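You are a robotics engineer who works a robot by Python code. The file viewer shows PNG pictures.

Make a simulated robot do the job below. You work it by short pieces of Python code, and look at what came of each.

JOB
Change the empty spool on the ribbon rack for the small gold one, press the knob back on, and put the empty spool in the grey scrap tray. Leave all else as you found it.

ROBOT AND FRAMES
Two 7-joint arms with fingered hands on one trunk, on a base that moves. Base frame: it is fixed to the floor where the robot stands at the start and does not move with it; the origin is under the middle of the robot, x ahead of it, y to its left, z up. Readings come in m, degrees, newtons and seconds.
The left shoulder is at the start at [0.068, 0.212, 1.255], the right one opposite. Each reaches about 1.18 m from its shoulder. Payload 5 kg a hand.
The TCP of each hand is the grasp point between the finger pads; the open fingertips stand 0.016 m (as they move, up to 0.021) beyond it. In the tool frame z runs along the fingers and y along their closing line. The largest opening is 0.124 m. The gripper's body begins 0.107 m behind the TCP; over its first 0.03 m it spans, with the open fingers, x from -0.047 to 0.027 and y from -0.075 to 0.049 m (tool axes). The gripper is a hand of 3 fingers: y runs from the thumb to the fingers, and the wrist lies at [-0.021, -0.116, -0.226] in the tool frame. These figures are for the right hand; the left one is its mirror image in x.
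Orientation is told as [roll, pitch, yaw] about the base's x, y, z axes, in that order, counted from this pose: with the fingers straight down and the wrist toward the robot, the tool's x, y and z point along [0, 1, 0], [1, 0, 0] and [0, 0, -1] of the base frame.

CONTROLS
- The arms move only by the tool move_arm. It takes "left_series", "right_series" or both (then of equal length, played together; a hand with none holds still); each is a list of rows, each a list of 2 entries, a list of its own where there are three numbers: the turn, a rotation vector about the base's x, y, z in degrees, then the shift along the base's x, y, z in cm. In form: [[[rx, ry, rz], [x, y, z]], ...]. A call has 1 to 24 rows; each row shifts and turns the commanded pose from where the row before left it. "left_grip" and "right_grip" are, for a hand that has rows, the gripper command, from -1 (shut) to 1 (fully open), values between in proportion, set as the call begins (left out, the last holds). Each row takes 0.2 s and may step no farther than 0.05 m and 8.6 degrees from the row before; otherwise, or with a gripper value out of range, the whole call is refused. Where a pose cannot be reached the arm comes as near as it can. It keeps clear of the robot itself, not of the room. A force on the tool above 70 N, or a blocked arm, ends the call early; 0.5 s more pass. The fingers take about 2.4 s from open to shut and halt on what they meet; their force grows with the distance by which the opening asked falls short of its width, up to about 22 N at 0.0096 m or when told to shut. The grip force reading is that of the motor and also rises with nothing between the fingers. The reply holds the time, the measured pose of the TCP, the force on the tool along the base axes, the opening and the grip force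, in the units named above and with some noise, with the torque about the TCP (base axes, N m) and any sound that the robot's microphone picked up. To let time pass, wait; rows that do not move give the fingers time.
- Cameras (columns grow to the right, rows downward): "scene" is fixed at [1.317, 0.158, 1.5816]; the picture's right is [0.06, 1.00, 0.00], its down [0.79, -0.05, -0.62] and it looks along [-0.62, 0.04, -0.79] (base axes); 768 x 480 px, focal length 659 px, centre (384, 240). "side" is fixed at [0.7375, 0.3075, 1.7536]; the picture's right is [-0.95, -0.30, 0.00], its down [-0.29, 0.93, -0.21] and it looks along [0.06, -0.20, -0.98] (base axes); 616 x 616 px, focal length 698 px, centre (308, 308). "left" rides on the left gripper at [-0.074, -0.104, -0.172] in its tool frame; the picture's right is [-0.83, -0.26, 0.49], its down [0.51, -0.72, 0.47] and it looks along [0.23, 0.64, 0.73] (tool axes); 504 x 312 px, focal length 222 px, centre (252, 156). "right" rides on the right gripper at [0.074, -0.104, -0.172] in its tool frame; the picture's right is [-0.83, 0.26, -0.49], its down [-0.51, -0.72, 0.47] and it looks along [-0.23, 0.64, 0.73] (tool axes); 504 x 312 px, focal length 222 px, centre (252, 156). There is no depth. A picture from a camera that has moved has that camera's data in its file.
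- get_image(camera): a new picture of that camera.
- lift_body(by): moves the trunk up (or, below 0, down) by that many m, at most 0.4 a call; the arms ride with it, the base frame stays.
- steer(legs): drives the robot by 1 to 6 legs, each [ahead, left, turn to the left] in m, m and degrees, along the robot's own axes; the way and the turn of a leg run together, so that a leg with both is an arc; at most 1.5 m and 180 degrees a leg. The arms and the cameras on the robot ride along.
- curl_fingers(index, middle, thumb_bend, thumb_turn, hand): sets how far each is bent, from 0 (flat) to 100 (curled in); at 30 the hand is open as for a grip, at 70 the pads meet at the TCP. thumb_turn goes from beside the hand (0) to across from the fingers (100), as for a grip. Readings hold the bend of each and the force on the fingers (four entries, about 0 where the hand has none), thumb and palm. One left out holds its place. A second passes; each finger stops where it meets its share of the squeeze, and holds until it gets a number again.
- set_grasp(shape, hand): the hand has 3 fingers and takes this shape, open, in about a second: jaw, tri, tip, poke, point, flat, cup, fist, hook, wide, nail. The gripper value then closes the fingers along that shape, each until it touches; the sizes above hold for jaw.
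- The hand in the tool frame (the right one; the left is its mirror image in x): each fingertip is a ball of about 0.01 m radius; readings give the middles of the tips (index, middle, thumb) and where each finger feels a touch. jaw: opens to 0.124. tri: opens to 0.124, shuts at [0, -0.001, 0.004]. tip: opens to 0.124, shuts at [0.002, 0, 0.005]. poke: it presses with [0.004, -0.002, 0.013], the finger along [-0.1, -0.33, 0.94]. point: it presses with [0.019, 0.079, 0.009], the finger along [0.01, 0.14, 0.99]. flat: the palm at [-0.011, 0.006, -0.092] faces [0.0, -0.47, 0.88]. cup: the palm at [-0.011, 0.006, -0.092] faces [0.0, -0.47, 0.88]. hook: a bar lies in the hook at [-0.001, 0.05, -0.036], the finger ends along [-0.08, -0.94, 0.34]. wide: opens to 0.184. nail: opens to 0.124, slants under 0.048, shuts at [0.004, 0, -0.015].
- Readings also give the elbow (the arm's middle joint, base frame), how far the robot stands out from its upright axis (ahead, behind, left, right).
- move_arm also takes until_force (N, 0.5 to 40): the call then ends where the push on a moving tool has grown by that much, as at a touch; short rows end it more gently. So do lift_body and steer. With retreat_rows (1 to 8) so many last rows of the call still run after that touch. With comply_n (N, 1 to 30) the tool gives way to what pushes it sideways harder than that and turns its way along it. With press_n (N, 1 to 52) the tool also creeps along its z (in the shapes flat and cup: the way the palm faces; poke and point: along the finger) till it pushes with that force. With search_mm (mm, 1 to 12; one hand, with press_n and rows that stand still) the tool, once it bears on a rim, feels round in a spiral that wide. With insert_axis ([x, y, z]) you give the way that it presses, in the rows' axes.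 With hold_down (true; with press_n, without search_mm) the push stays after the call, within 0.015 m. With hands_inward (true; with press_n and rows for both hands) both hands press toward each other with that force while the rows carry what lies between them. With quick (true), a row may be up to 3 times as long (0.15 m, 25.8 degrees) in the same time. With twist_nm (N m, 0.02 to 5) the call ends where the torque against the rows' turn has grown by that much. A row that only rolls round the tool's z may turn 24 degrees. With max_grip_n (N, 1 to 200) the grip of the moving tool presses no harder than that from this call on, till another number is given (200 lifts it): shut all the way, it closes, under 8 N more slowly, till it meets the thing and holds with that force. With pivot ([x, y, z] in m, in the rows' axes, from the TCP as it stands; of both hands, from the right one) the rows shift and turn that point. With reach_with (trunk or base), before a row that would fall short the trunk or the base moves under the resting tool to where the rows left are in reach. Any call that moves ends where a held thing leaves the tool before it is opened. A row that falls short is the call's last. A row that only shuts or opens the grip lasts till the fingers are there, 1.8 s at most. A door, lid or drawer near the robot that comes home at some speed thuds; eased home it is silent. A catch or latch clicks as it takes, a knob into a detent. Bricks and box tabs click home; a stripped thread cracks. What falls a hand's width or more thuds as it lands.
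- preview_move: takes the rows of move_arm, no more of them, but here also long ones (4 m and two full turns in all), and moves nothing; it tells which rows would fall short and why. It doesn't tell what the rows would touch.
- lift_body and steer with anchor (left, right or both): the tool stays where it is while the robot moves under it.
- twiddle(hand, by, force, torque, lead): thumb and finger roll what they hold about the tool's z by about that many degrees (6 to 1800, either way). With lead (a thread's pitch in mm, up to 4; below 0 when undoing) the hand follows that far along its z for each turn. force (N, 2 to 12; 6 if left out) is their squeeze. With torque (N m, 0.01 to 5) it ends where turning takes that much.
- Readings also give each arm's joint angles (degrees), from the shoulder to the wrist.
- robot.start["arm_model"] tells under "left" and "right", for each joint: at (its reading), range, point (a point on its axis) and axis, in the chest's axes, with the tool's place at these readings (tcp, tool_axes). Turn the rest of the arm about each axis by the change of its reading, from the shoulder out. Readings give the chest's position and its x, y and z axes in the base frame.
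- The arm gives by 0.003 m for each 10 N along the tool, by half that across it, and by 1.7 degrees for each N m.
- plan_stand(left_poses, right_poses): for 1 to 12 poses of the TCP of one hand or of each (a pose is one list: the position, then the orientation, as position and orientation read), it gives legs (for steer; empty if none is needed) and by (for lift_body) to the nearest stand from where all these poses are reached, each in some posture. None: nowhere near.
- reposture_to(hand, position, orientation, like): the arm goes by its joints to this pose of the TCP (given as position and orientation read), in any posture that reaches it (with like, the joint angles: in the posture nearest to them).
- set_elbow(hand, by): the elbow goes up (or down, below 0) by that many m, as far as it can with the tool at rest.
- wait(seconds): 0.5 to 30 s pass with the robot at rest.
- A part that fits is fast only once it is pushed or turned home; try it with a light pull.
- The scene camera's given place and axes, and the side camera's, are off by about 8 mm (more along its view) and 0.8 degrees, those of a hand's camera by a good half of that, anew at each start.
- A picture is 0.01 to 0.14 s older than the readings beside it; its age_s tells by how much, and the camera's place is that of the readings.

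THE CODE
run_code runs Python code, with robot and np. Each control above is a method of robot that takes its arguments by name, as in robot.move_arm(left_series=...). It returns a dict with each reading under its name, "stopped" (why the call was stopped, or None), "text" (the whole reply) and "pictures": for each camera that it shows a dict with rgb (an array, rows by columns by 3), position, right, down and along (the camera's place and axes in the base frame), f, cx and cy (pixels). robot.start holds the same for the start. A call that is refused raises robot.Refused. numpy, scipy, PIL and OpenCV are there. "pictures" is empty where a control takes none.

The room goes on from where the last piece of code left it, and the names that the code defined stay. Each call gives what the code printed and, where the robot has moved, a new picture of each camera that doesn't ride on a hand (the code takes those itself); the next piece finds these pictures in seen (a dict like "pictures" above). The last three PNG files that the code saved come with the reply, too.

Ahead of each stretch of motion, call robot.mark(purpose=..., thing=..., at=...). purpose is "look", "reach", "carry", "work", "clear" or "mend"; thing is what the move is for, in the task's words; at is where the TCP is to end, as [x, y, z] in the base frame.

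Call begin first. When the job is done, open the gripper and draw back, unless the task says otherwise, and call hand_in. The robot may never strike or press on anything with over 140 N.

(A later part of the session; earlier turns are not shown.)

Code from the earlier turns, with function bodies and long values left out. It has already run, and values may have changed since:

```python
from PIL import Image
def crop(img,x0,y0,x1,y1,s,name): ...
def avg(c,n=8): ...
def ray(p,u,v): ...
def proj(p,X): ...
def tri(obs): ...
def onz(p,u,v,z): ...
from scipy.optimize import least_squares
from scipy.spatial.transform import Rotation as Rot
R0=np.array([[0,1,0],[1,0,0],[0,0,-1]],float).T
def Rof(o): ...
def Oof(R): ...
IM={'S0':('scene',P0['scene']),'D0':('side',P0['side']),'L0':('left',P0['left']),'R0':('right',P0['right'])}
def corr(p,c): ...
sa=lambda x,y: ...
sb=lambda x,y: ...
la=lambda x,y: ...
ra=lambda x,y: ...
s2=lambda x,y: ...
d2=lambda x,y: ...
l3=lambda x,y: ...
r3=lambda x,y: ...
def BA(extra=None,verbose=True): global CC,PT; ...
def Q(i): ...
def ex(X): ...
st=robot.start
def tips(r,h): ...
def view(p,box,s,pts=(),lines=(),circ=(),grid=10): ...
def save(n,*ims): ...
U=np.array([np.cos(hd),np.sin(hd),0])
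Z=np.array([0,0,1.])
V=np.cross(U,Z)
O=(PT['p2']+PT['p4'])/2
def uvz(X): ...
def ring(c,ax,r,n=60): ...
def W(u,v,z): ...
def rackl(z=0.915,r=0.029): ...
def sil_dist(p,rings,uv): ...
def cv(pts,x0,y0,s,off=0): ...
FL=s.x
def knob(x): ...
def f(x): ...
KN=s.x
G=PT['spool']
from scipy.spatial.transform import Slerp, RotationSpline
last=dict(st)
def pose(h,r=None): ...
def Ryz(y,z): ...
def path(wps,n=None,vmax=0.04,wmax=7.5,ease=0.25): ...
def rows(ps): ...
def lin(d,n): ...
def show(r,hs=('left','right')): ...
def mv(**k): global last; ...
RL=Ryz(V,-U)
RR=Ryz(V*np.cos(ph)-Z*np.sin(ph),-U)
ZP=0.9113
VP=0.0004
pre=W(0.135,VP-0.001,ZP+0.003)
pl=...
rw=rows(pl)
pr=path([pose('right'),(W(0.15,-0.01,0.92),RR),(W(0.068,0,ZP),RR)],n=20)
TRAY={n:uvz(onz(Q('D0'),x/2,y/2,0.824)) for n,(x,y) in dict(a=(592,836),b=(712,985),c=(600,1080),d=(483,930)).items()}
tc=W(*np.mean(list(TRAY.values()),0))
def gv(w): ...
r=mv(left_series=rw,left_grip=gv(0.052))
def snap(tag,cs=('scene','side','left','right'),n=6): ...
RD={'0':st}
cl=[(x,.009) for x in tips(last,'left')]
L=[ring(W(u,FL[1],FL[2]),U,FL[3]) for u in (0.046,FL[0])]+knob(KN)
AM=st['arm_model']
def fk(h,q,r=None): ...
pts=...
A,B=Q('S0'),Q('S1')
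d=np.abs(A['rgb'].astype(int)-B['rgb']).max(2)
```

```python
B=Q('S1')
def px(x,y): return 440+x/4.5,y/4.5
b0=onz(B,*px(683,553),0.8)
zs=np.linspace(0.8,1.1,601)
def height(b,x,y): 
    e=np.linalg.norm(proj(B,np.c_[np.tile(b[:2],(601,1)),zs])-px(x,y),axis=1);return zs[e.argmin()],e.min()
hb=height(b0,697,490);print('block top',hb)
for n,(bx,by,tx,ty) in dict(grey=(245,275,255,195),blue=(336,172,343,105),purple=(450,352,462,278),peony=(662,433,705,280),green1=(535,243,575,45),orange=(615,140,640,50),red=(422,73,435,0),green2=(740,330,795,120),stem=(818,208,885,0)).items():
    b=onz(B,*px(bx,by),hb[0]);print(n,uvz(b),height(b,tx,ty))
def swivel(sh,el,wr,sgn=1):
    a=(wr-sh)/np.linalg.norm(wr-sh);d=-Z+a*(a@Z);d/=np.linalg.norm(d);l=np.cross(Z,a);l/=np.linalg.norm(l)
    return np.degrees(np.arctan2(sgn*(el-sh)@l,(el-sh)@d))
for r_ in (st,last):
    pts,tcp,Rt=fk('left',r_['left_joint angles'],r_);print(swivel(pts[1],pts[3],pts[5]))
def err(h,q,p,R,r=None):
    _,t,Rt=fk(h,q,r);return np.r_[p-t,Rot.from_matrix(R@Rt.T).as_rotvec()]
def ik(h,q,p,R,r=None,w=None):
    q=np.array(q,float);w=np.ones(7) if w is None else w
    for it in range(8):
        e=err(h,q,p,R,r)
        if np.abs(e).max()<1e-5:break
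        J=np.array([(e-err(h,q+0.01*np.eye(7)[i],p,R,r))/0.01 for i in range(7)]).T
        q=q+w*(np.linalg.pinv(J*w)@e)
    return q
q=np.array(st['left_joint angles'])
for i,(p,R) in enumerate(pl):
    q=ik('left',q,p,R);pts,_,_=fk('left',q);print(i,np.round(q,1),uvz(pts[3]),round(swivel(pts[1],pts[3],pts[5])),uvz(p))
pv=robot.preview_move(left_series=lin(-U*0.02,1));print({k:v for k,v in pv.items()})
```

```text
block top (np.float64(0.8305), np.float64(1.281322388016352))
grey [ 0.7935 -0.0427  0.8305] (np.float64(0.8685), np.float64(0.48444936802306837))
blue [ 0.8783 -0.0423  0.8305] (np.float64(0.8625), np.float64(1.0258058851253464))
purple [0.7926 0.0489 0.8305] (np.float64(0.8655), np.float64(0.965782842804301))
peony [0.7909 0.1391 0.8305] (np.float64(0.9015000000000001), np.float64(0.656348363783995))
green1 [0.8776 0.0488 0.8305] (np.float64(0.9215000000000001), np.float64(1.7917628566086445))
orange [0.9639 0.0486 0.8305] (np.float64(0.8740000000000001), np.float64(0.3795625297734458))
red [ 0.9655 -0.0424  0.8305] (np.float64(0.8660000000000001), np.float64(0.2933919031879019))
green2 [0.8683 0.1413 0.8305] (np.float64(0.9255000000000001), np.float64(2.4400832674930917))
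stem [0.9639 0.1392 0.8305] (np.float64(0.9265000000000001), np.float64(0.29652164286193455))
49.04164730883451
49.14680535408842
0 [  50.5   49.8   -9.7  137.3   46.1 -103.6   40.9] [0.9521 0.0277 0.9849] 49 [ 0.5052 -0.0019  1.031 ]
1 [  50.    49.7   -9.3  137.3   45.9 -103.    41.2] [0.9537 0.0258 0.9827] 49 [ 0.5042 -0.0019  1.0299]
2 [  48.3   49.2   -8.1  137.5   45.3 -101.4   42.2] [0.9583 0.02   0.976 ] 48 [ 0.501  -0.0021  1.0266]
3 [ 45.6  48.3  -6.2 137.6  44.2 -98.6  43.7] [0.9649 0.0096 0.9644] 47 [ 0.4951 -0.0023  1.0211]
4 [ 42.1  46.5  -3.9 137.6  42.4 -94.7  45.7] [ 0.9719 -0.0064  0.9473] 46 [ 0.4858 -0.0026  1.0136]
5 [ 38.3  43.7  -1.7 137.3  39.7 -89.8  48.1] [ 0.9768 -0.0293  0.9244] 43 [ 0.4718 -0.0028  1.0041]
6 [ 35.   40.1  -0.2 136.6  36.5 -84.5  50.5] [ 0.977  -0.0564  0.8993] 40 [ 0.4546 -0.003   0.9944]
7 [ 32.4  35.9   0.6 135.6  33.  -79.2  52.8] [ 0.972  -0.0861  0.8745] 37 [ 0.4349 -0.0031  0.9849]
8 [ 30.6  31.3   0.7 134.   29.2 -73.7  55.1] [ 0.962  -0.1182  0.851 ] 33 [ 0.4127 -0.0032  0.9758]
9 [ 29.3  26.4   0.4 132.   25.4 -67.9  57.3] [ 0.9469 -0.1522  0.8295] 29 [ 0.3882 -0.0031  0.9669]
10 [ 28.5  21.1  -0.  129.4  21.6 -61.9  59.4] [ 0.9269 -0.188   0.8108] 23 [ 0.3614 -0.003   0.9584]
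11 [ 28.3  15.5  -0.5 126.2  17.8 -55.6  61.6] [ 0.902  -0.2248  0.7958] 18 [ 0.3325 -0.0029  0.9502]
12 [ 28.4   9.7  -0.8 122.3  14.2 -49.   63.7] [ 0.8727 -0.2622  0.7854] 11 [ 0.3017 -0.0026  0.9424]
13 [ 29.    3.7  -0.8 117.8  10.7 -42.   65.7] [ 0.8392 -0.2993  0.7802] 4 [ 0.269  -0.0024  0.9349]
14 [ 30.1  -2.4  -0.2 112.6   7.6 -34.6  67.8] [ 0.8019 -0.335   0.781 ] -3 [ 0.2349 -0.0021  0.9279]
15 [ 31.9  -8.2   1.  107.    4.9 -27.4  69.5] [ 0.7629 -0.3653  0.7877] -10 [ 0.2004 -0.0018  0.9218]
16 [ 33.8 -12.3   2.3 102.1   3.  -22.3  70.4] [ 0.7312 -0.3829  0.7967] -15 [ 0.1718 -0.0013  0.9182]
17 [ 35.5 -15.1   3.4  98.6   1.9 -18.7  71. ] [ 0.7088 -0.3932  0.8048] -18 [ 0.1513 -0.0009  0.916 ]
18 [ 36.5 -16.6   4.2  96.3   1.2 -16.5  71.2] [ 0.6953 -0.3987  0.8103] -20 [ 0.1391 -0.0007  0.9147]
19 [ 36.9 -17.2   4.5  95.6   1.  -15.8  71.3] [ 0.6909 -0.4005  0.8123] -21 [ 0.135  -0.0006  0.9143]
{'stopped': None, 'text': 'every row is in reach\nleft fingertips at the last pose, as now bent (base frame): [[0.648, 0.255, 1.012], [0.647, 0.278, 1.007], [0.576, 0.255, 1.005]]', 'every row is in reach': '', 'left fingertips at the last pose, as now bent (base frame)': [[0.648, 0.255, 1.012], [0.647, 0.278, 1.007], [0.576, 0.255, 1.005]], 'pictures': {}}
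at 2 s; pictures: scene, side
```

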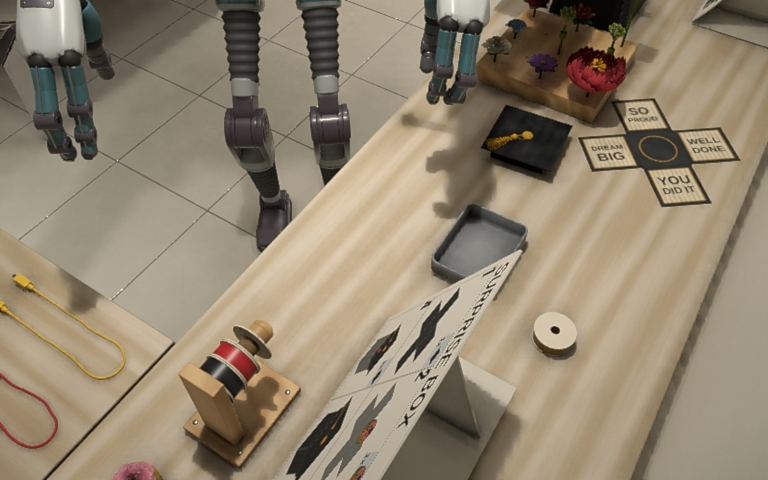

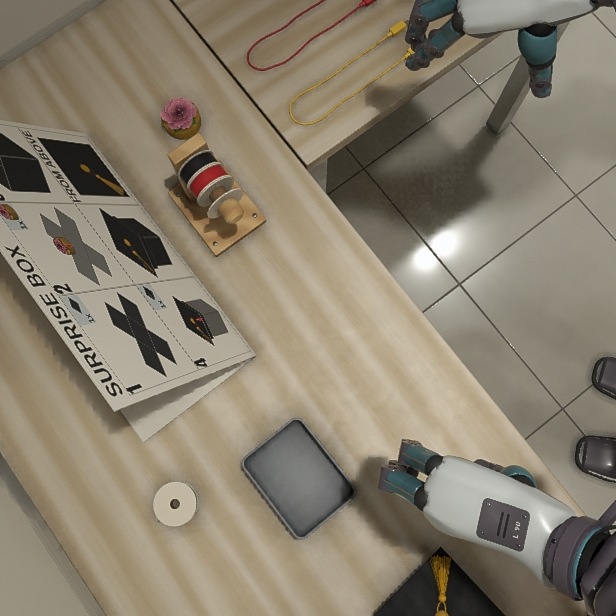

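```python
def iks(h,q,p,R,sw,r=None):
    sg=1 if h=='left' else -1
    def f(q):
        pts,t,Rt=fk(h,q,r)
        return np.r_[p-t,Rot.from_matrix(R@Rt.T).as_rotvec()*0.3,(swivel(pts[1],pts[3],pts[5],sg)-sw)*0.005]
    s=least_squares(f,np.array(q,float),method='lm');return s.x
def sim(h,ps,sw,q=None,every=1,pr=True):
    q=np.array(last[h+'_joint angles']) if q is None else q
    for i,(p,R) in enumerate(ps):
        q=iks(h,q,p,R,sw);pts,_,_=fk(h,q);rg=np.array(AM[h]['range']);mg=np.minimum(q-rg[:,0],rg[:,1]-q)
        if pr and (i%every==0 or i==len(ps)-1): print(i,np.round(q),'margin %.0f j%d'%(mg.min(),mg.argmin()+1),'el',np.round(uvz(pts[3]),3),'wr',np.round(uvz(pts[5]),3),'tcp',np.round(uvz(p),3))
    return q
p0,Rc=pose('left')
print('forward, same swivel');sim('left',path([(p0,Rc),(W(0.34,-0.01,1.03),Rc)],n=4),49)
KSET=W(0.27,-0.03,0.82)
for sw in (70,80,90):
    print('swivel',sw)
    q=sim('left',[(W(0.34,-0.01,1.03),Rc),(pre,RL),(W(0.06,0,ZP),RL),(W(0.25,0,0.95),RL),(KSET,Rof([0,0,40])),(KSET+0.1*Z,Rof([0,0,30])),(G+0.1*Z,Rof([0,0,10])),(G,Rof([0,0,10]))],sw)
pts,_,_=fk('right',last['right_joint angles']);swr=swivel(pts[1],pts[3],pts[5],-1);print('right swivel',swr)
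sim('right',pr,swr,every=3)
```

```text
forward, same swivel
0 [ 41.  49.  -5. 138.  43. -91.  50.] margin 6 j4 el [0.988 0.001 0.961] wr [ 0.628 -0.044  1.216] tcp [ 0.481 -0.003  1.012]
1 [ 46.  48. -10. 136.  42. -91.  51.] margin 8 j4 el [0.963 0.011 0.965] wr [ 0.604 -0.045  1.219] tcp [ 0.457 -0.004  1.015]
2 [ 54.  46. -18. 132.  40. -92.  53.] margin 12 j4 el [0.915 0.026 0.974] wr [ 0.557 -0.047  1.225] tcp [ 0.41  -0.006  1.021]
3 [ 62.  43. -25. 127.  38. -92.  55.] margin 17 j4 el [0.868 0.035 0.983] wr [ 0.51  -0.05   1.231] tcp [ 0.363 -0.009  1.027]
4 [ 65.  42. -28. 124.  37. -92.  55.] margin 20 j4 el [0.845 0.037 0.988] wr [ 0.487 -0.051  1.234] tcp [ 0.34 -0.01  1.03]
swivel 70
0 [ 82.  56. -53. 124.  45. -79.  70.] margin 20 j4 el [0.886 0.097 1.11 ] wr [ 0.487 -0.051  1.234] tcp [ 0.34 -0.01  1.03]
1 [ 70.  35. -73.  96. -42. -58. 188.] margin -16 j7 el [0.777 0.013 0.969] wr [ 0.361 -0.116  0.893] tcp [ 0.135 -0.001  0.914]
2 [ 76.  27. -75.  84. -40. -56. 191.] margin -19 j7 el [ 0.706 -0.006  0.978] wr [ 0.286 -0.116  0.89 ] tcp [ 0.06  -0.     0.911]
3 [ 60.  47. -64. 113. -41. -60. 183.] margin -11 j7 el [0.893 0.027 0.973] wr [ 0.476 -0.116  0.929] tcp [0.25 0.   0.95]
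4 [  82.   34.  -72.  103.   26. -101.   99.] margin 14 j6 el [0.725 0.039 1.033] wr [ 0.319 -0.137  1.046] tcp [ 0.27 -0.03  0.82]
5 [  88.   37.  -68.  109.   32. -102.   88.] margin 13 j6 el [0.731 0.062 1.076] wr [ 0.337 -0.127  1.146] tcp [ 0.27 -0.03  0.92]
6 [ 84.  51. -54.  83.  48. -67.  38.] margin 48 j6 el [0.85  0.094 1.103] wr [0.425 0.213 1.146] tcp [0.329 0.282 0.921]
7 [ 77.  48. -53.  79.  43. -60.  38.] margin 55 j6 el [0.846 0.076 1.057] wr [0.425 0.213 1.046] tcp [0.329 0.282 0.821]
swivel 80
0 [ 96.  60. -70. 124.  47. -73.  76.] margin 20 j4 el [0.895 0.112 1.176] wr [ 0.487 -0.051  1.234] tcp [ 0.34 -0.01  1.03]
1 [ 79.  37. -85.  96. -38. -63. 195.] margin -23 j7 el [0.757 0.039 1.014] wr [ 0.361 -0.116  0.893] tcp [ 0.135 -0.001  0.914]
2 [ 83.  28. -86.  84. -37. -60. 197.] margin -25 j7 el [0.689 0.015 1.019] wr [ 0.286 -0.116  0.89 ] tcp [ 0.06  -0.     0.911]
3 [ 71.  49. -78. 113. -40. -65. 191.] margin -19 j7 el [0.871 0.06  1.023] wr [ 0.476 -0.116  0.929] tcp [0.25 0.   0.95]
4 [ 91.  35. -84. 103.  33. -97. 106.] margin 18 j6 el [0.713 0.06  1.086] wr [ 0.319 -0.137  1.046] tcp [ 0.27 -0.03  0.82]
5 [ 97.  39. -80. 109.  39. -97.  95.] margin 18 j6 el [0.727 0.081 1.135] wr [ 0.337 -0.127  1.146] tcp [ 0.27 -0.03  0.92]
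6 [ 93.  54. -69.  83.  53. -62.  43.] margin 53 j6 el [0.855 0.107 1.149] wr [0.425 0.213 1.146] tcp [0.329 0.282 0.921]
7 [ 85.  51. -67.  79.  47. -55.  44.] margin 60 j6 el [0.848 0.093 1.1  ] wr [0.425 0.213 1.046] tcp [0.329 0.282 0.821]
swivel 90
0 [113.  61. -90. 124.  49. -66.  83.] margin 20 j4 el [0.896 0.118 1.243] wr [ 0.487 -0.051  1.234] tcp [ 0.34 -0.01  1.03]
1 [ 88.  36. -97.  96. -35. -68. 202.] margin -30 j7 el [0.733 0.056 1.06 ] wr [ 0.361 -0.116  0.893] tcp [ 0.135 -0.001  0.914]
2 [ 90.  28. -97.  84. -32. -64. 203.] margin -31 j7 el [0.668 0.028 1.061] wr [ 0.286 -0.116  0.89 ] tcp [ 0.06  -0.     0.911]
3 [ 84.  50. -94. 113. -37. -71. 198.] margin -26 j7 el [0.843 0.083 1.075] wr [ 0.476 -0.116  0.929] tcp [0.25 0.   0.95]
4 [100.  35. -96. 103.  40. -92. 112.] margin 23 j6 el [0.697 0.072 1.141] wr [ 0.319 -0.137  1.046] tcp [ 0.27 -0.03  0.82]
5 [107.  39. -93. 109.  45. -92. 102.] margin 23 j6 el [0.719 0.091 1.195] wr [ 0.337 -0.127  1.146] tcp [ 0.27 -0.03  0.92]
6 [104.  56. -86.  83.  58. -56.  47.] margin 59 j6 el [0.854 0.115 1.197] wr [0.425 0.213 1.146] tcp [0.329 0.282 0.921]
7 [ 95.  53. -83.  79.  52. -50.  49.] margin 64 j3 el [0.843 0.106 1.144] wr [0.425 0.213 1.046] tcp [0.329 0.282 0.821]
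right swivel 39.16307921176478
0 [  69.   30.  -27.  124.   32. -112.   41.] margin 3 j6 el [ 0.24  -0.702  0.966] wr [ 0.246 -0.386  1.276] tcp [ 0.165 -0.3    1.05 ]
3 [  70.   27.  -31.  124.   26. -114.   34.] margin 1 j6 el [ 0.244 -0.672  0.962] wr [ 0.272 -0.353  1.268] tcp [ 0.179 -0.28   1.043]
6 [  71.   18.  -42.  121.    9. -116.   13.] margin -1 j6 el [ 0.269 -0.598  0.948] wr [ 0.346 -0.27   1.235] tcp [ 0.213 -0.224  1.023]
9 [  70.   11.  -51.  116.   -7. -112.  -11.] margin 3 j6 el [ 0.307 -0.548  0.929] wr [ 0.414 -0.197  1.178] tcp [ 0.237 -0.164  0.998]
12 [  68.    7.  -58.  108.  -18. -101.  -34.] margin 14 j6 el [ 0.336 -0.532  0.91 ] wr [ 0.449 -0.151  1.106] tcp [ 0.238 -0.106  0.971]
15 [ 66.   6. -59.  96. -23. -81. -56.] margin 29 j2 el [ 0.348 -0.531  0.901] wr [ 0.409 -0.11   1.024] tcp [ 0.183 -0.035  0.932]
18 [ 69.   5. -54.  82. -22. -68. -58.] margin 28 j2 el [ 0.335 -0.515  0.92 ] wr [ 0.314 -0.079  1.001] tcp [ 0.088 -0.001  0.913]
20 [ 70.   6. -53.  80. -21. -66. -59.] margin 29 j2 el [ 0.331 -0.513  0.924] wr [ 0.294 -0.078  0.999] tcp [ 0.068 -0.     0.911]
at 2 s; pictures: none, as the robot has not moved
```

```python
R_=Q('R0')
for n,(x,y) in dict(edge1=(596,459),edge2=(800,830),edge3=(870,936),card1=(925,750),card2=(1020,925),bin1=(1035,655),bin2=(1067,705),bin3=(1160,840),wreath=(1245,835)).items(): print(n,uvz(onz(R_,x/3,y/3,0.8)))
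print('cap',[np.round(uvz(onz(Q('S0'),x/2,y/2,0.83)),3) for x,y in [(962,293),(1015,210),(1143,253),(1103,347)]])
def dbox(p,lo,hi): return np.linalg.norm(np.maximum(0,np.maximum(np.array(lo)-p,p-np.array(hi))),axis=-1)
BOX={'table':([-1,-0.144,0.74],[2,0.6,0.8]),'flow1':([0.755,-0.075,0.8],[1.01,0.0,0.885]),'flow2':([0.74,0.0,0.8],[1.01,0.19,0.94]),'black':([1.0,-0.06,0.8],[1.3,0.16,1.1]),
 'cap':([0.57,0.0,0.8],[0.72,0.15,0.845]),'tab2':([-1,-1.6,0.74],[0.05,-0.144,0.82]),'bins':([-1,-1.6,0.8],[-0.1,-0.3,0.95])}
def UVZ(X): X=np.atleast_2d(X);return np.c_[(X-O)@U,(X-O)@V,X[:,2]]
def armclear(pts):
    t=np.linspace(0,1,6)[:,None]
    C=np.vstack([pts[2]+(pts[3]-pts[2])*t,pts[3:4],pts[4]+(pts[5]-pts[4])*t]);rad=np.r_[[0.07]*6,0.095,np.linspace(0.07,0.055,6)]
    C=UVZ(C);best=(9,'')
    for n,(lo,hi) in BOX.items():
        d=(dbox(C,lo,hi)-rad).min()
        if d<best[0]:best=(d,n)
    return best
def stand(dx,dy,th):
    Rz=Rot.from_euler('z',th,degrees=True).as_matrix()
    return {'chest axes':(Rz@np.array(st['chest axes']).T).T,'chest position':Rz@np.array(st['chest position'])+[dx,dy,0]}
def axial(phi): ph=np.radians(phi);return Ryz(V*np.cos(ph)-Z*np.sin(ph),-U)
def evalarm(h,poses,sw,r,q0):
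    q=np.array(q0,float);out=[]
    for p,R in poses:
        q=iks(h,q,p,R,sw,r);pts,t,_=fk(h,q,r);rg=np.array(AM[h]['range']);mg=np.minimum(q-rg[:,0],rg[:,1]-q)
        out.append((np.linalg.norm(t-p),mg.min(),mg.argmin()+1,*armclear(pts),q.copy(),uvz(pts[3])))
    return out
import time;t0=time.time()
for dx,dy,th in [(0,-0.12,0),(0,-0.2,0),(0.06,-0.16,15),(0.1,-0.2,20),(0.05,-0.2,20),(0.12,-0.24,25),(0.15,-0.22,35)]:
    r=stand(dx,dy,th)
    for sw in (25,37,49):
        o=evalarm('left',[(W(0.34,-0.01,1.03),Rc),(W(0.24,0,0.94),Slerp([0,1],Rot.from_matrix([Rc,RL]))(0.7).as_matrix()),(pre,axial(8)),(W(0.065,0,ZP),axial(8)),(W(0.22,-0.02,0.82),Rof([0,0,30])),(G,Rof([0,0,15]))],sw,r,last['left_joint angles'])
        print((dx,dy,th),sw,' | '.join('%s%.0f(j%d) %.0f%s'%('X' if e>0.003 else '',m,j,c*100,n) for e,m,j,c,n,q,el in o))
    o=evalarm('right',[pose('right'),(W(0.24,-0.1,0.97),Slerp([0,1],Rot.from_matrix([R0,RR]))(0.6).as_matrix()),(W(0.065,0,ZP),RR),(W(0.3,0,0.95),Rof([0,0,10])),(tc,Rof([0,0,-20]))],39,r,last['right_joint angles'])
    print('   right',' | '.join('%s%.0f(j%d) %.0f%s'%('X' if e>0.003 else '',m,j,c*100,n) for e,m,j,c,n,q,el in o))
print(time.time()-t0)
```

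```text
edge1 [ 0.0489 -0.1412  0.8   ]
edge2 [ 0.0505 -0.4364  0.8   ]
edge3 [ 0.0433 -0.5148  0.8   ]
card1 [-0.082  -0.4589  0.8   ]
card2 [-0.0724 -0.5948  0.8   ]
bin1 [-0.2683 -0.4717  0.8   ]
bin2 [-0.267  -0.5246  0.8   ]
bin3 [-0.272  -0.6646  0.8   ]
wreath [-0.3951 -0.7436  0.8   ]
cap [array([0.579, 0.041, 0.83 ]), array([0.695, 0.032, 0.83 ]), array([0.703, 0.147, 0.83 ]), array([0.584, 0.163, 0.83 ])]
(0, -0.12, 0) 25 15(j6) -3flow1 | 31(j4) -0table | 34(j7) -1table | 27(j7) -1table | 21(j6) -0table | 44(j6) -2flow1
(0, -0.12, 0) 37 22(j6) -4flow1 | 31(j4) -1table | 17(j7) -2table | 12(j7) -2table | 21(j6) 0table | 47(j6) -2flow1
(0, -0.12, 0) 49 23(j4) -2flow2 | 31(j4) -3flow1 | 3(j7) -2flow1 | -1(j7) -2flow1 | 22(j6) -2flow1 | 50(j6) -2flow2
   right -1(j6) 10tab2 | 10(j6) 19tab2 | 17(j2) 13table | 16(j2) 20tab2 | -14(j2) 16cap
(0, -0.2, 0) 25 18(j6) 2table | 34(j4) 3table | 43(j2) 1table | 39(j7) 1table | 24(j6) 4table | 47(j6) 4flow1
(0, -0.2, 0) 37 25(j6) 1flow1 | 34(j4) 2table | 26(j7) 1table | 19(j7) 1table | 24(j6) 2table | 51(j6) 3flow1
(0, -0.2, 0) 49 27(j4) 3flow1 | 34(j4) 2flow1 | 7(j7) 1table | 3(j7) 1table | 26(j6) 2flow1 | 54(j6) 4flow2
   right -2(j6) 9tab2 | 9(j2) 20tab2 | 8(j2) 14table | 7(j2) 22tab2 | X-33(j2) 16cap
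(0.06, -0.16, 15) 25 16(j6) -1flow1 | 32(j4) 1table | 38(j2) 0table | 31(j7) -0table | 21(j6) 1table | 44(j2) -0flow1
(0.06, -0.16, 15) 37 23(j6) -2flow1 | 32(j4) 1table | 20(j7) -1table | 14(j7) -1table | 22(j6) 0table | 48(j6) -0flow1
(0.06, -0.16, 15) 49 24(j4) 1flow2 | 32(j4) -1flow1 | 4(j7) -0table | 0(j7) -0flow1 | 24(j6) -1flow1 | 52(j6) 0flow2
   right -12(j6) 4tab2 | -1(j6) 12tab2 | 31(j2) 9tab2 | 10(j6) 12tab2 | 3(j2) 14table
(0.1, -0.2, 20) 25 16(j6) 1table | 31(j4) 3table | 39(j2) 1table | 35(j2) 1table | 22(j6) 2table | 43(j2) 2flow1
(0.1, -0.2, 20) 37 23(j4) -1flow1 | 31(j4) 2table | 25(j7) -0table | 18(j7) -0table | 23(j6) 1table | 48(j6) 1flow1
(0.1, -0.2, 20) 49 23(j4) 2flow1 | 31(j4) 1flow1 | 7(j7) 1table | 3(j7) 1table | 24(j6) -0flow1 | 52(j6) 2flow2
   right -19(j6) 3tab2 | -7(j6) 8tab2 | 29(j6) 5tab2 | 6(j6) 9tab2 | 4(j2) 14table
(0.05, -0.2, 20) 25 19(j6) 3flow1 | 38(j4) 3table | 36(j2) 1table | 32(j2) 2table | 25(j6) 4table | 40(j2) 5flow1
(0.05, -0.2, 20) 37 26(j6) 1flow1 | 38(j4) 2table | 24(j7) 1table | 17(j7) 1table | 26(j6) 3table | 45(j2) 4flow1
(0.05, -0.2, 20) 49 30(j4) 4flow1 | 38(j4) 2flow1 | 6(j7) 1table | 1(j7) 2table | 28(j6) 2flow1 | 49(j2) 5flow2
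   right -14(j6) 4tab2 | -1(j6) 11tab2 | 31(j2) 9tab2 | 10(j6) 12tab2 | 3(j2) 16cap
(0.12, -0.24, 25) 25 17(j6) 3table | 33(j4) 4table | 38(j2) 2table | 34(j2) 1table | 24(j6) 5table | 40(j2) 5flow1
(0.12, -0.24, 25) 37 25(j6) 2flow1 | 33(j4) 3table | 31(j7) 1table | 23(j7) 1table | 25(j6) 3table | 46(j2) 4flow1
(0.12, -0.24, 25) 49 26(j4) 4flow1 | 33(j4) 4flow1 | 10(j7) 1table | 5(j7) 1table | 27(j6) 3flow1 | 51(j2) 5flow1
   right -24(j6) 3tab2 | -9(j6) 7tab2 | 26(j6) 3tab2 | 4(j6) 7tab2 | 5(j2) 15table
(0.15, -0.22, 35) 25 17(j6) 2table | 33(j4) 3table | 34(j2) 2table | 29(j2) 1table | 24(j6) 4table | 32(j2) 5flow1
(0.15, -0.22, 35) 37 25(j6) 2flow1 | 33(j4) 3table | 29(j7) 1table | 22(j7) 1table | 24(j6) 2table | 37(j2) 3flow1
(0.15, -0.22, 35) 49 26(j4) 4flow1 | 33(j4) 3flow1 | 9(j7) 1table | 4(j7) 1table | 27(j6) 2flow1 | 42(j2) 4flow2
   right -30(j6) 1bins | -16(j6) 4tab2 | 20(j6) -1tab2 | -3(j6) 4tab2 | 2(j6) 11table
5.177839040756226
at 2 s; pictures: none, as the robot has not moved
```

```python
def wrap(q): return (np.array(q)+180)%360-180
for sw in (65,80,95):
    print('sw',sw);q=np.array([79,37,-85,96,-38,-63,195.])
    for phi in range(-30,181,15):
        q=iks('left',q,W(0.09,0,ZP),axial(phi),sw);pts,_,_=fk('left',q)
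        print(phi,np.round(wrap(q)),np.round(uvz(pts[3]),2),'%.2f %s'%armclear(pts))
```

```text
sw 65
-30 [  68.   28.  -68.   81.  -72.  -53. -176.] [ 0.74 -0.02  0.94] -0.07 flow2
-15 [  69.   29.  -69.   85.  -57.  -54. -175.] [ 0.74 -0.02  0.94] -0.08 flow2
0 [  70.   29.  -69.   89.  -42.  -55. -173.] [ 0.74 -0.01  0.95] -0.08 flow2
15 [  71.   30.  -68.   92.  -28.  -55. -171.] [ 0.74 -0.    0.96] -0.07 flow2
30 [  73.   31.  -67.   94.  -14.  -54. -168.] [0.74 0.01 0.97] -0.06 flow2
45 [  74.   32.  -66.   95.   -0.  -52. -165.] [0.74 0.02 0.99] -0.05 flow2
60 [  75.   34.  -64.   95.   14.  -50. -163.] [0.75 0.02 1.  ] -0.04 flow2
75 [  76.   35.  -62.   94.   29.  -46. -162.] [0.75 0.03 1.  ] -0.03 flow2
90 [  77.   35.  -61.   92.   46.  -43. -163.] [0.75 0.04 1.01] -0.02 flow2
105 [  77.   36.  -60.   89.   63.  -40. -166.] [0.76 0.04 1.02] -0.02 flow2
120 [  77.   36.  -59.   86.   83.  -38. -172.] [0.76 0.04 1.02] -0.02 flow2
135 [  77.   36.  -58.   82.  102.  -38. -178.] [0.76 0.04 1.02] -0.02 flow2
150 [ 76.  35. -57.  77. 121. -39. 177.] [0.75 0.04 1.01] -0.02 flow2
165 [ 76.  34. -57.  73. 137. -42. 173.] [0.75 0.03 1.  ] -0.03 flow2
180 [ 75.  33. -57.  69. 152. -46. 172.] [0.74 0.02 1.  ] -0.04 flow2
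sw 80
-30 [  78.   30.  -85.   81.  -63.  -62. -172.] [0.72 0.01 0.99] -0.04 flow2
-15 [  80.   31.  -86.   85.  -50.  -62. -168.] [0.72 0.02 1.  ] -0.03 flow2
0 [  81.   32.  -86.   89.  -37.  -62. -164.] [0.72 0.03 1.02] -0.02 flow2
15 [  83.   33.  -85.   92.  -25.  -60. -159.] [0.72 0.03 1.03] -0.00 flow2
30 [  85.   34.  -84.   94.  -12.  -57. -155.] [0.72 0.04 1.04] 0.01 flow2
45 [  86.   35.  -83.   95.    1.  -52. -151.] [0.73 0.05 1.06] 0.02 flow2
60 [  88.   37.  -82.   95.   14.  -47. -148.] [0.73 0.06 1.07] 0.03 flow2
75 [  89.   38.  -80.   94.   29.  -41. -148.] [0.74 0.06 1.08] 0.04 flow2
90 [  89.   39.  -79.   92.   46.  -35. -151.] [0.75 0.07 1.08] 0.05 flow2
105 [  89.   40.  -78.   89.   67.  -30. -158.] [0.75 0.07 1.09] 0.05 flow2
120 [  89.   40.  -77.   86.   92.  -27. -171.] [0.75 0.07 1.08] 0.05 flow2
135 [ 88.  40. -76.  82. 119. -28. 176.] [0.75 0.07 1.08] 0.04 flow2
150 [ 87.  39. -76.  77. 141. -32. 166.] [0.75 0.07 1.07] 0.04 flow2
165 [ 86.  38. -75.  73. 159. -37. 161.] [0.74 0.06 1.06] 0.03 flow2
180 [ 84.  36. -75.  69. 173. -43. 160.] [0.74 0.05 1.05] 0.01 flow2
sw 95
-30 [  89.   30. -102.   81.  -54.  -71. -166.] [0.68 0.03 1.05] -0.02 table
-15 [  91.   30. -103.   85.  -43.  -70. -160.] [0.68 0.04 1.07] 0.01 table
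0 [  93.   31. -103.   89.  -31.  -68. -154.] [0.68 0.04 1.08] 0.04 table
15 [  95.   32. -103.   92.  -20.  -64. -147.] [0.68 0.05 1.1 ] 0.07 table
30 [  98.   33. -102.   94.   -9.  -59. -141.] [0.69 0.06 1.12] 0.09 flow2
45 [  99.   35. -101.   95.    2.  -52. -136.] [0.7  0.07 1.13] 0.10 flow2
60 [ 101.   36. -100.   95.   13.  -44. -132.] [0.71 0.08 1.14] 0.11 flow2
75 [ 102.   38.  -99.   94.   26.  -36. -131.] [0.72 0.08 1.15] 0.12 flow2
90 [ 102.   39.  -98.   92.   42.  -27. -135.] [0.72 0.09 1.16] 0.12 flow2
105 [ 102.   40.  -98.   89.   68.  -20. -149.] [0.73 0.09 1.16] 0.12 flow2
120 [ 102.   40.  -97.   86.  108.  -17. -176.] [0.74 0.09 1.15] 0.12 flow2
135 [100.  40. -96.  82. 144. -21. 159.] [0.74 0.09 1.15] 0.11 flow2
150 [ 98.  40. -95.  77. 168. -28. 148.] [0.73 0.08 1.13] 0.10 flow2
165 [  96.   39.  -94.   73. -177.  -36.  146.] [0.73 0.08 1.12] 0.09 flow2
180 [  94.   37.  -94.   69. -166.  -43.  147.] [0.72 0.07 1.1 ] 0.07 flow2
at 2 s; pictures: none, as the robot has not moved
```

```python
def sim(h,ps,sw,q=None,every=1):
    q=np.array(last[h+'_joint angles']) if q is None else q
    for i,(p,R) in enumerate(ps):
        q=iks(h,q,p,R,sw);pts,_,_=fk(h,q);rg=np.array(AM[h]['range']);mg=np.minimum(q-rg[:,0],rg[:,1]-q)
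        cam=p+R@[-0.074 if h=='left' else 0.074,-0.104,-0.172]
        if (i%every==0 or i==len(ps)-1): print(i,np.round(q),'m%.0f j%d'%(mg.min(),mg.argmin()+1),'el',np.round(uvz(pts[3]),3),'wr',np.round(uvz(pts[5]),2),'cam',np.round(uvz(cam),2),'tcp',np.round(uvz(p),3),'%.3f %s'%armclear(pts))
    return q
p0,Rc=pose('left')
p1=W(0.37,0.02,1.13)
pl=path([(p0,Rc),(W(0.455,0.0,1.075),Rc),(p1,Rc)],vmax=0.03)
q=sim('left',pl,49)
for sw in (60,75,90): q=sim('left',[(p1,Rc)],sw,q)
YG=-35
print('to gold');q=sim('left',path([(p1,Rc),(G+0.10*Z,Rof([0,0,YG])),(G,Rof([0,0,YG]))]),90,q,3)
for yk in (-90,-120,-150,-180,-210):
    print(yk,np.degrees(Rot.from_matrix(Rof([0,0,yk])@axial(75).T).magnitude()));q=sim('left',[(W(0.23,-0.03,0.82),Rof([0,0,yk]))],90,q)
print(robot.preview_move(left_series=rows(pl))['text'])
```

```text
0 [ 41.  49.  -5. 138.  43. -91.  50.] m6 j4 el [0.988 0.001 0.961] wr [ 0.63 -0.04  1.22] cam [ 0.55 -0.11  1.19] tcp [ 0.481 -0.003  1.012] -0.083 black
1 [ 43.  49.  -5. 138.  44. -91.  50.] m6 j4 el [0.983 0.005 0.965] wr [ 0.63 -0.04  1.22] cam [ 0.54 -0.11  1.19] tcp [ 0.48  -0.003  1.019] -0.078 black
2 [ 47.  50.  -7. 137.  45. -93.  51.] m7 j4 el [0.969 0.019 0.977] wr [ 0.62 -0.04  1.24] cam [ 0.54 -0.11  1.21] tcp [ 0.473 -0.003  1.04 ] -0.064 black
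3 [ 53.  50. -10. 136.  47. -95.  53.] m8 j4 el [0.946 0.035 0.995] wr [ 0.61 -0.04  1.27] cam [ 0.53 -0.11  1.24] tcp [ 0.461 -0.001  1.066] -0.041 black
4 [ 59.  50. -14. 134.  49. -97.  54.] m10 j4 el [0.921 0.05  1.011] wr [ 0.59 -0.04  1.29] cam [ 0.51 -0.11  1.26] tcp [0.443 0.002 1.089] -0.024 flow2
5 [ 65.  49. -17. 131.  49. -98.  54.] m13 j4 el [0.894 0.06  1.026] wr [ 0.57 -0.03  1.31] cam [ 0.49 -0.1   1.28] tcp [0.421 0.007 1.107] -0.009 flow2
6 [ 70.  48. -21. 127.  49. -98.  54.] m17 j4 el [0.868 0.068 1.038] wr [ 0.54 -0.03  1.32] cam [ 0.46 -0.09  1.29] tcp [0.396 0.013 1.121] 0.003 flow2
7 [ 73.  46. -24. 125.  48. -98.  54.] m17 j6 el [0.849 0.071 1.046] wr [ 0.52 -0.02  1.33] cam [ 0.44 -0.09  1.3 ] tcp [0.377 0.018 1.128] 0.011 flow2
8 [ 74.  46. -24. 124.  48. -98.  54.] m17 j6 el [0.843 0.072 1.049] wr [ 0.52 -0.02  1.33] cam [ 0.43 -0.09  1.3 ] tcp [0.37 0.02 1.13] 0.014 flow2
0 [ 81.  54. -36. 124.  53. -90.  60.] m20 j4 el [0.88  0.096 1.108] wr [ 0.52 -0.02  1.33] cam [ 0.43 -0.09  1.3 ] tcp [0.37 0.02 1.13] 0.025 black
0 [ 99.  63. -59. 124.  59. -79.  68.] m20 j4 el [0.917 0.114 1.201] wr [ 0.52 -0.02  1.33] cam [ 0.43 -0.09  1.3 ] tcp [0.37 0.02 1.13] 0.035 black
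0 [128.  66. -93. 124.  63. -67.  75.] m20 j4 el [0.938 0.113 1.3  ] wr [ 0.52 -0.02  1.33] cam [ 0.43 -0.09  1.3 ] tcp [0.37 0.02 1.13] 0.114 black
to gold
0 [128.  66. -93. 124.  63. -67.  75.] m20 j4 el [0.938 0.113 1.3  ] wr [ 0.52 -0.02  1.33] cam [ 0.43 -0.09  1.3 ] tcp [0.37 0.02 1.13] 0.114 black
3 [127.  67. -94. 118.  67. -61.  61.] m26 j4 el [0.943 0.112 1.294] wr [0.51 0.03 1.33] cam [ 0.44 -0.04  1.29] tcp [0.364 0.061 1.119] 0.107 black
6 [121.  65. -92. 100.  82. -52.  24.] m44 j4 el [0.925 0.116 1.275] wr [0.48 0.16 1.29] cam [0.44 0.07 1.25] tcp [0.348 0.162 1.076] 0.095 black
9 [113.  59. -89.  80.  97. -51. -11.] m57 j1 el [0.875 0.119 1.24 ] wr [0.46 0.26 1.23] cam [0.43 0.17 1.18] tcp [0.334 0.25  1.005] 0.093 black
12 [102.  54. -84.  69. 100. -48. -27.] m63 j3 el [0.842 0.113 1.185] wr [0.45 0.3  1.12] cam [0.43 0.21 1.07] tcp [0.329 0.282 0.897] 0.085 black
15 [ 96.  52. -82.  66. 100. -44. -30.] m64 j4 el [0.831 0.105 1.148] wr [0.45 0.3  1.05] cam [0.43 0.21 1.  ] tcp [0.329 0.282 0.825] 0.081 black
16 [ 95.  51. -81.  65. 100. -44. -31.] m63 j4 el [0.83  0.105 1.145] wr [0.45 0.3  1.05] cam [0.43 0.21 0.99] tcp [0.329 0.282 0.821] 0.081 black
-90 152.68262436334444
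0 [100.  37. -90.  77. 113. -56. -62.] m51 j5 el [0.713 0.079 1.144] wr [0.28 0.08 1.05] cam [0.35 0.01 0.99] tcp [ 0.23 -0.03  0.82] 0.111 flow2
-120 132.76892367735906
0 [101.  29. -90.  64. 120. -77. -93.] m38 j6 el [0.651 0.051 1.145] wr [0.22 0.09 1.05] cam [0.31 0.07 0.99] tcp [ 0.23 -0.03  0.82] 0.128 flow2
-150 114.93778479155057
0 [ 102.   21.  -91.   54.  116.  -95. -119.] m20 j6 el [0.592 0.014 1.145] wr [0.16 0.07 1.05] cam [0.26 0.1  0.99] tcp [ 0.23 -0.03  0.82] 0.158 flow2
-180 100.67411502704483
0 [ 103.   15.  -92.   50.  105. -108. -143.] m7 j6 el [ 0.554 -0.018  1.146] wr [0.12 0.02 1.05] cam [0.19 0.09 0.99] tcp [ 0.23 -0.03  0.82] 0.183 flow2
-210 91.90003497116905
0 [ 103.   14.  -93.   55.   91. -114. -167.] m1 j6 el [ 0.544 -0.027  1.145] wr [ 0.11 -0.04  1.05] cam [0.13 0.05 0.99] tcp [ 0.23 -0.03  0.82] 0.190 flow2
every row is in reach
left fingertips at the last pose, as now bent (base frame): [[0.735, 0.22, 1.13], [0.734, 0.243, 1.125], [0.663, 0.22, 1.123]]
at 2 s; pictures: scene, side
```

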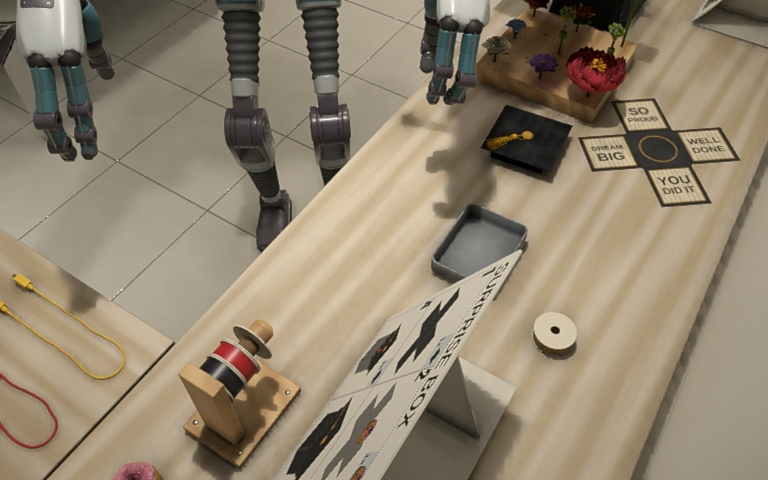

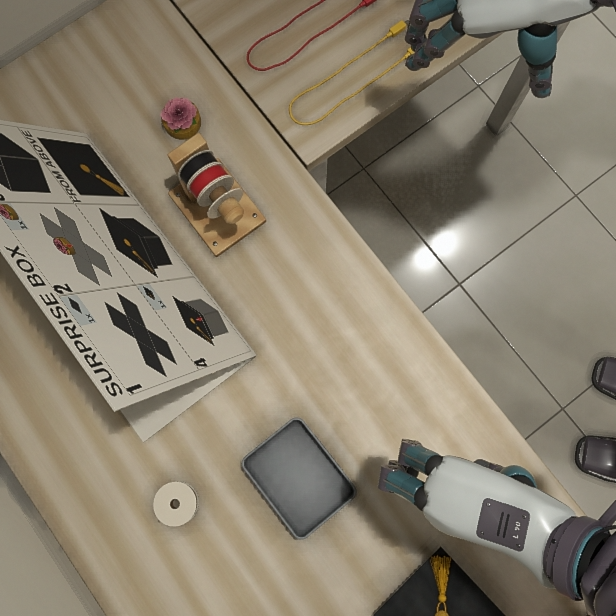

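```python
p1=W(0.35,0.03,1.14)
pl=path([(p0,Rc),(W(0.452,0.0,1.075),Rc),(p1,Rc)],vmax=0.03)
robot.mark(purpose='mend',thing='left arm, off the thing its forearm touched',at=p1.tolist())
r=mv(left_series=rows(pl),left_grip=gv(0.08));show(r,['left'])
def arm(h):
    pts,_,_=fk(h,last[h+'_joint angles']);print(h,'swivel %.1f'%swivel(pts[1],pts[3],pts[5],1 if h=='left' else -1),'elbow',uvz(pts[3]),armclear(pts))
arm('left')
snap('2',n=4)
save('a.png',view(Q('L2'),(0,0,504,312),3,circ=[(G,0.028)]))
```

```text
t 3.4 stopped stopped in row 6 (left hand): the arm was blocked; the commanded pose is now the measured one
left uvz [0.4329 0.007  1.0966] {'position': [0.6392, 0.2517, 1.0966], 'orientation': [-12.6, -5.2, 7.0], 'wrist_force': [0.5, -0.7, 0.7], 'moment': [0.01, -0.01, -0.02], 'opening': 0.0788, 'grasp_force': 0.1, 'shape': 'jaw', 'bend': [44.0, 44.0, 46.0, 99.0], 'finger forces': [0.1, 0.1, 0.0, 0.1, 0.0, 0.1], 'fingertips': [[-0.0087, 0.0487, 0.0052], [0.0153, 0.0502, 0.0055], [-0.0002, -0.0499, 0.0037]], 'joint angles': [60.6, 45.8, -12.6, 131.9, 46.8, -100.3, 51.1], 'elbow': [0.2922, 0.5491, 0.9931]}
{"left joints allow a turn about the tool's z of": [230.0, -100.0], 'the left forearm leant on something, up to 35 N': '', 'trunk travel left (down, up)': [-0.448, 0.116], 'robot x, y, heading': [-0.0004, 0.0011, -0.1], 'chest position': [0.0491, -0.0006, 1.2636], 'stops so far': 2, 'stopped in row 6 (left hand)': 'the arm was blocked; the commanded pose is now the measured one'}
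left swivel 44.6 elbow [0.8907 0.0415 0.996 ] (np.float64(-0.03895749042717614), 'flow2')
at 3 s; pictures: scene, side, a.png
```

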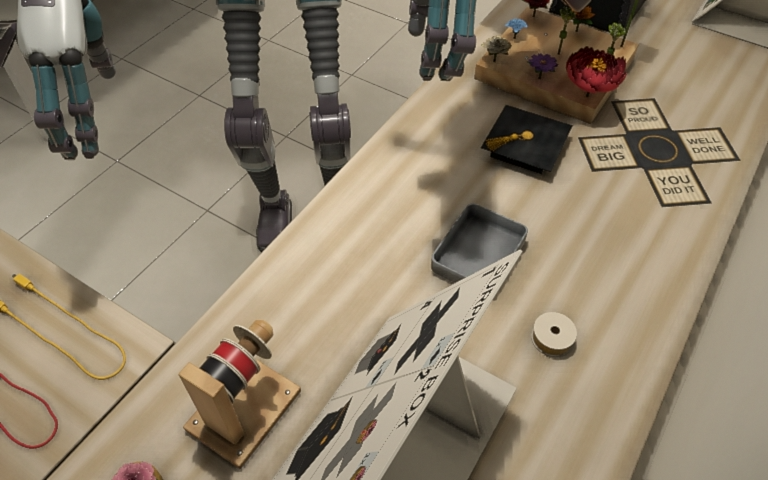

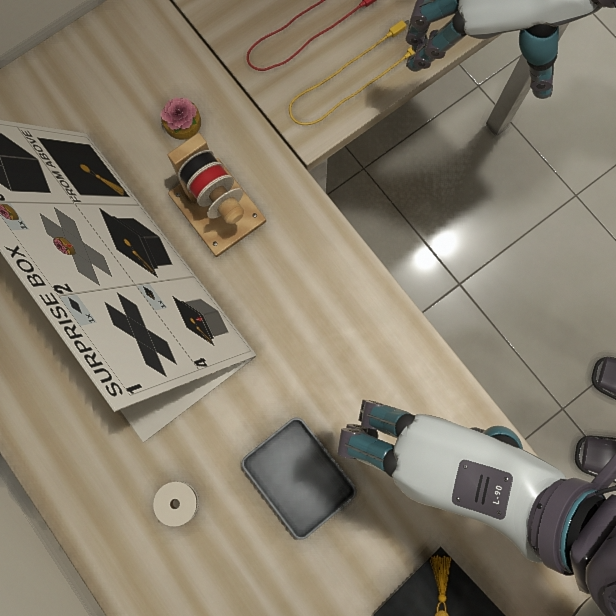

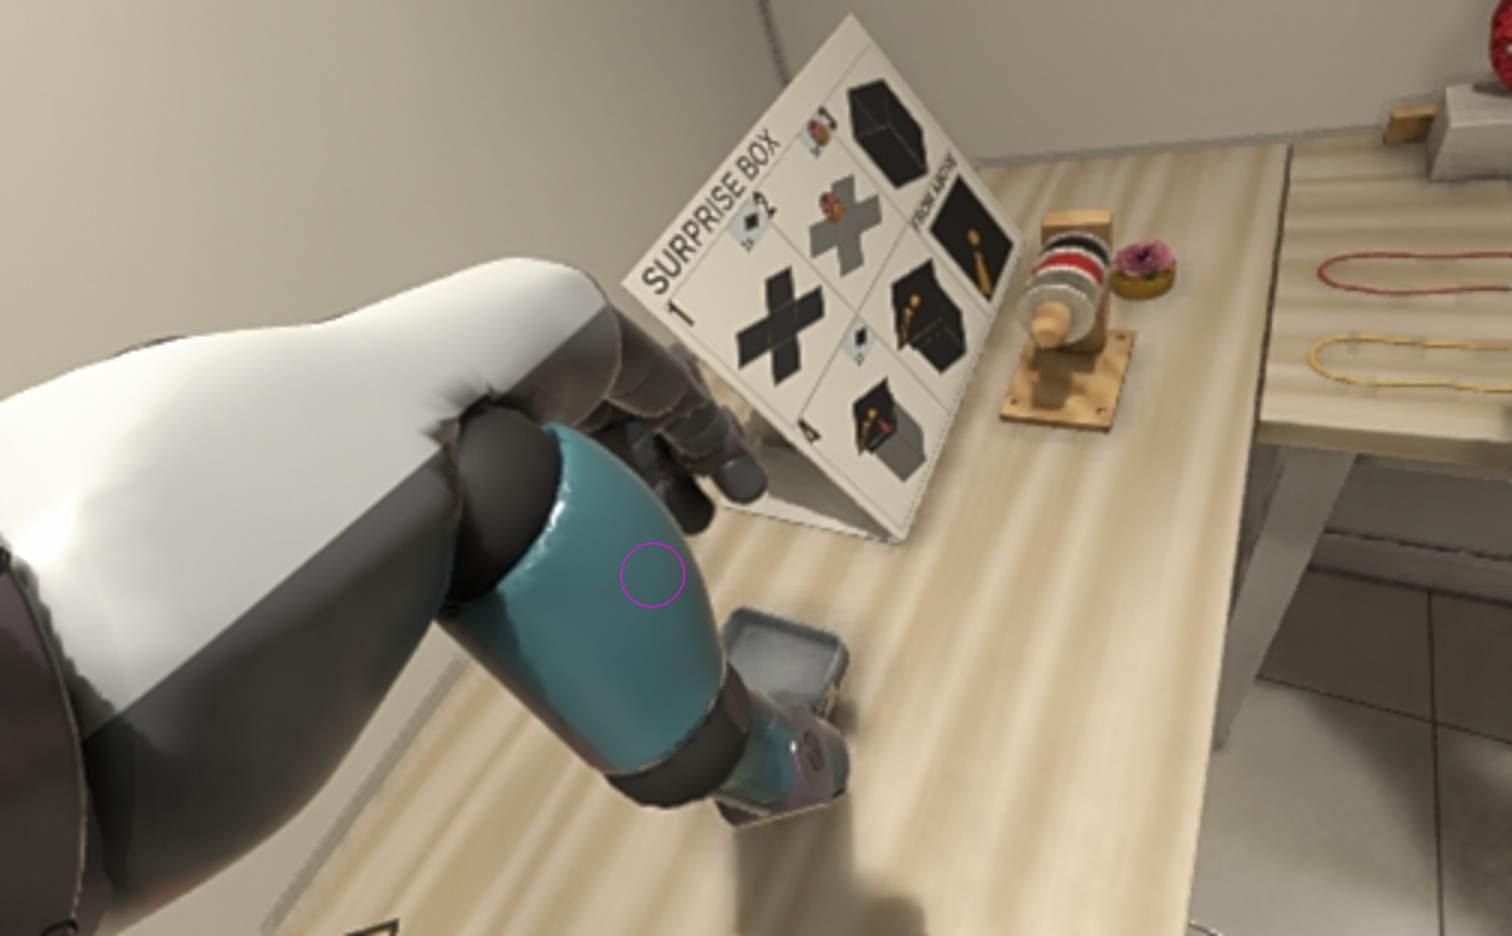

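```python
pts,_,_=fk('left',last['left_joint angles'])
save('a.png',np.vstack([view(Q('S0'),(460,0,660,80),7),view(Q('S2'),(460,0,660,80),7)]))
print(proj(Q('S2'),pts[3:6]),proj(Q('S2'),pts[3]-0.07*Z))
# which rule does the arm follow? least joint change, for comparison
q=np.array(RD['1']['left_joint angles'])
for i,(p,R) in enumerate(pl):
    q=ik('left',q,p,R);pp,_,_=fk('left',q);print(i,np.round(q,1),uvz(pp[3]),round(swivel(pp[1],pp[3],pp[5]),1),uvz(p))
print(last['left_joint angles'])
for r_ in (st,RD['1'],last):
    pp,_,_=fk('left',r_['left_joint angles'],r_);C=np.array(r_['chest axes']);s,e,w=[C@(x) for x in (pp[1],pp[3],pp[5])];print('chest swivel',swivel(s,e,w))
```

```text
[[ 578.2692  -34.4054]
 [ 561.9411  -61.9391]
 [ 468.1552 -189.469 ]] [569.1477   3.1802]
0 [ 41.4  49.5  -5.2 137.3  43.  -90.4  49.7] [0.9885 0.     0.9624] 49.2 [ 0.481  -0.003   1.0121]
1 [ 42.6  49.4  -5.5 137.3  43.5 -91.2  49.9] [0.9833 0.0032 0.9644] 48.9 [ 0.4793 -0.0031  1.0184]
2 [ 46.3  49.1  -6.6 136.9  44.7 -93.5  50.4] [0.9665 0.0127 0.9706] 48.0 [ 0.473  -0.0029  1.0368]
3 [ 52.   48.2  -8.6 135.6  46.1 -96.6  51. ] [0.9387 0.0258 0.9804] 46.7 [ 0.4604 -0.0014  1.0626]
4 [ 57.7  46.7 -11.2 133.5  46.7 -99.2  51.2] [0.9078 0.0366 0.9903] 45.3 [0.4429 0.0018 1.0856]
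5 [  62.8   44.9  -13.8  130.7   46.7 -101.    51. ] [0.8768 0.0446 1.0002] 44.1 [0.4218 0.0071 1.1049]
6 [  67.2   43.   -16.3  127.4   46.1 -102.    50.4] [0.8475 0.0497 1.0098] 43.1 [0.3983 0.0141 1.1206]
7 [  70.9   41.   -18.6  123.7   45.2 -102.2   49.5] [0.8207 0.0523 1.0186] 42.3 [0.3734 0.0221 1.1325]
8 [  73.1   39.6  -20.   121.1   44.4 -102.1   48.8] [0.8039 0.053  1.024 ] 41.9 [0.3559 0.028  1.1384]
9 [  73.7   39.2  -20.5  120.2   44.1 -101.9   48.6] [0.7985 0.053  1.0257] 41.7 [0.35 0.03 1.14]
[60.6, 45.8, -12.6, 131.9, 46.8, -100.3, 51.1]
chest swivel 42.35123945703891
chest swivel 41.58093622671126
chest swivel 38.574760780208926
at 3 s; pictures: a.png
```

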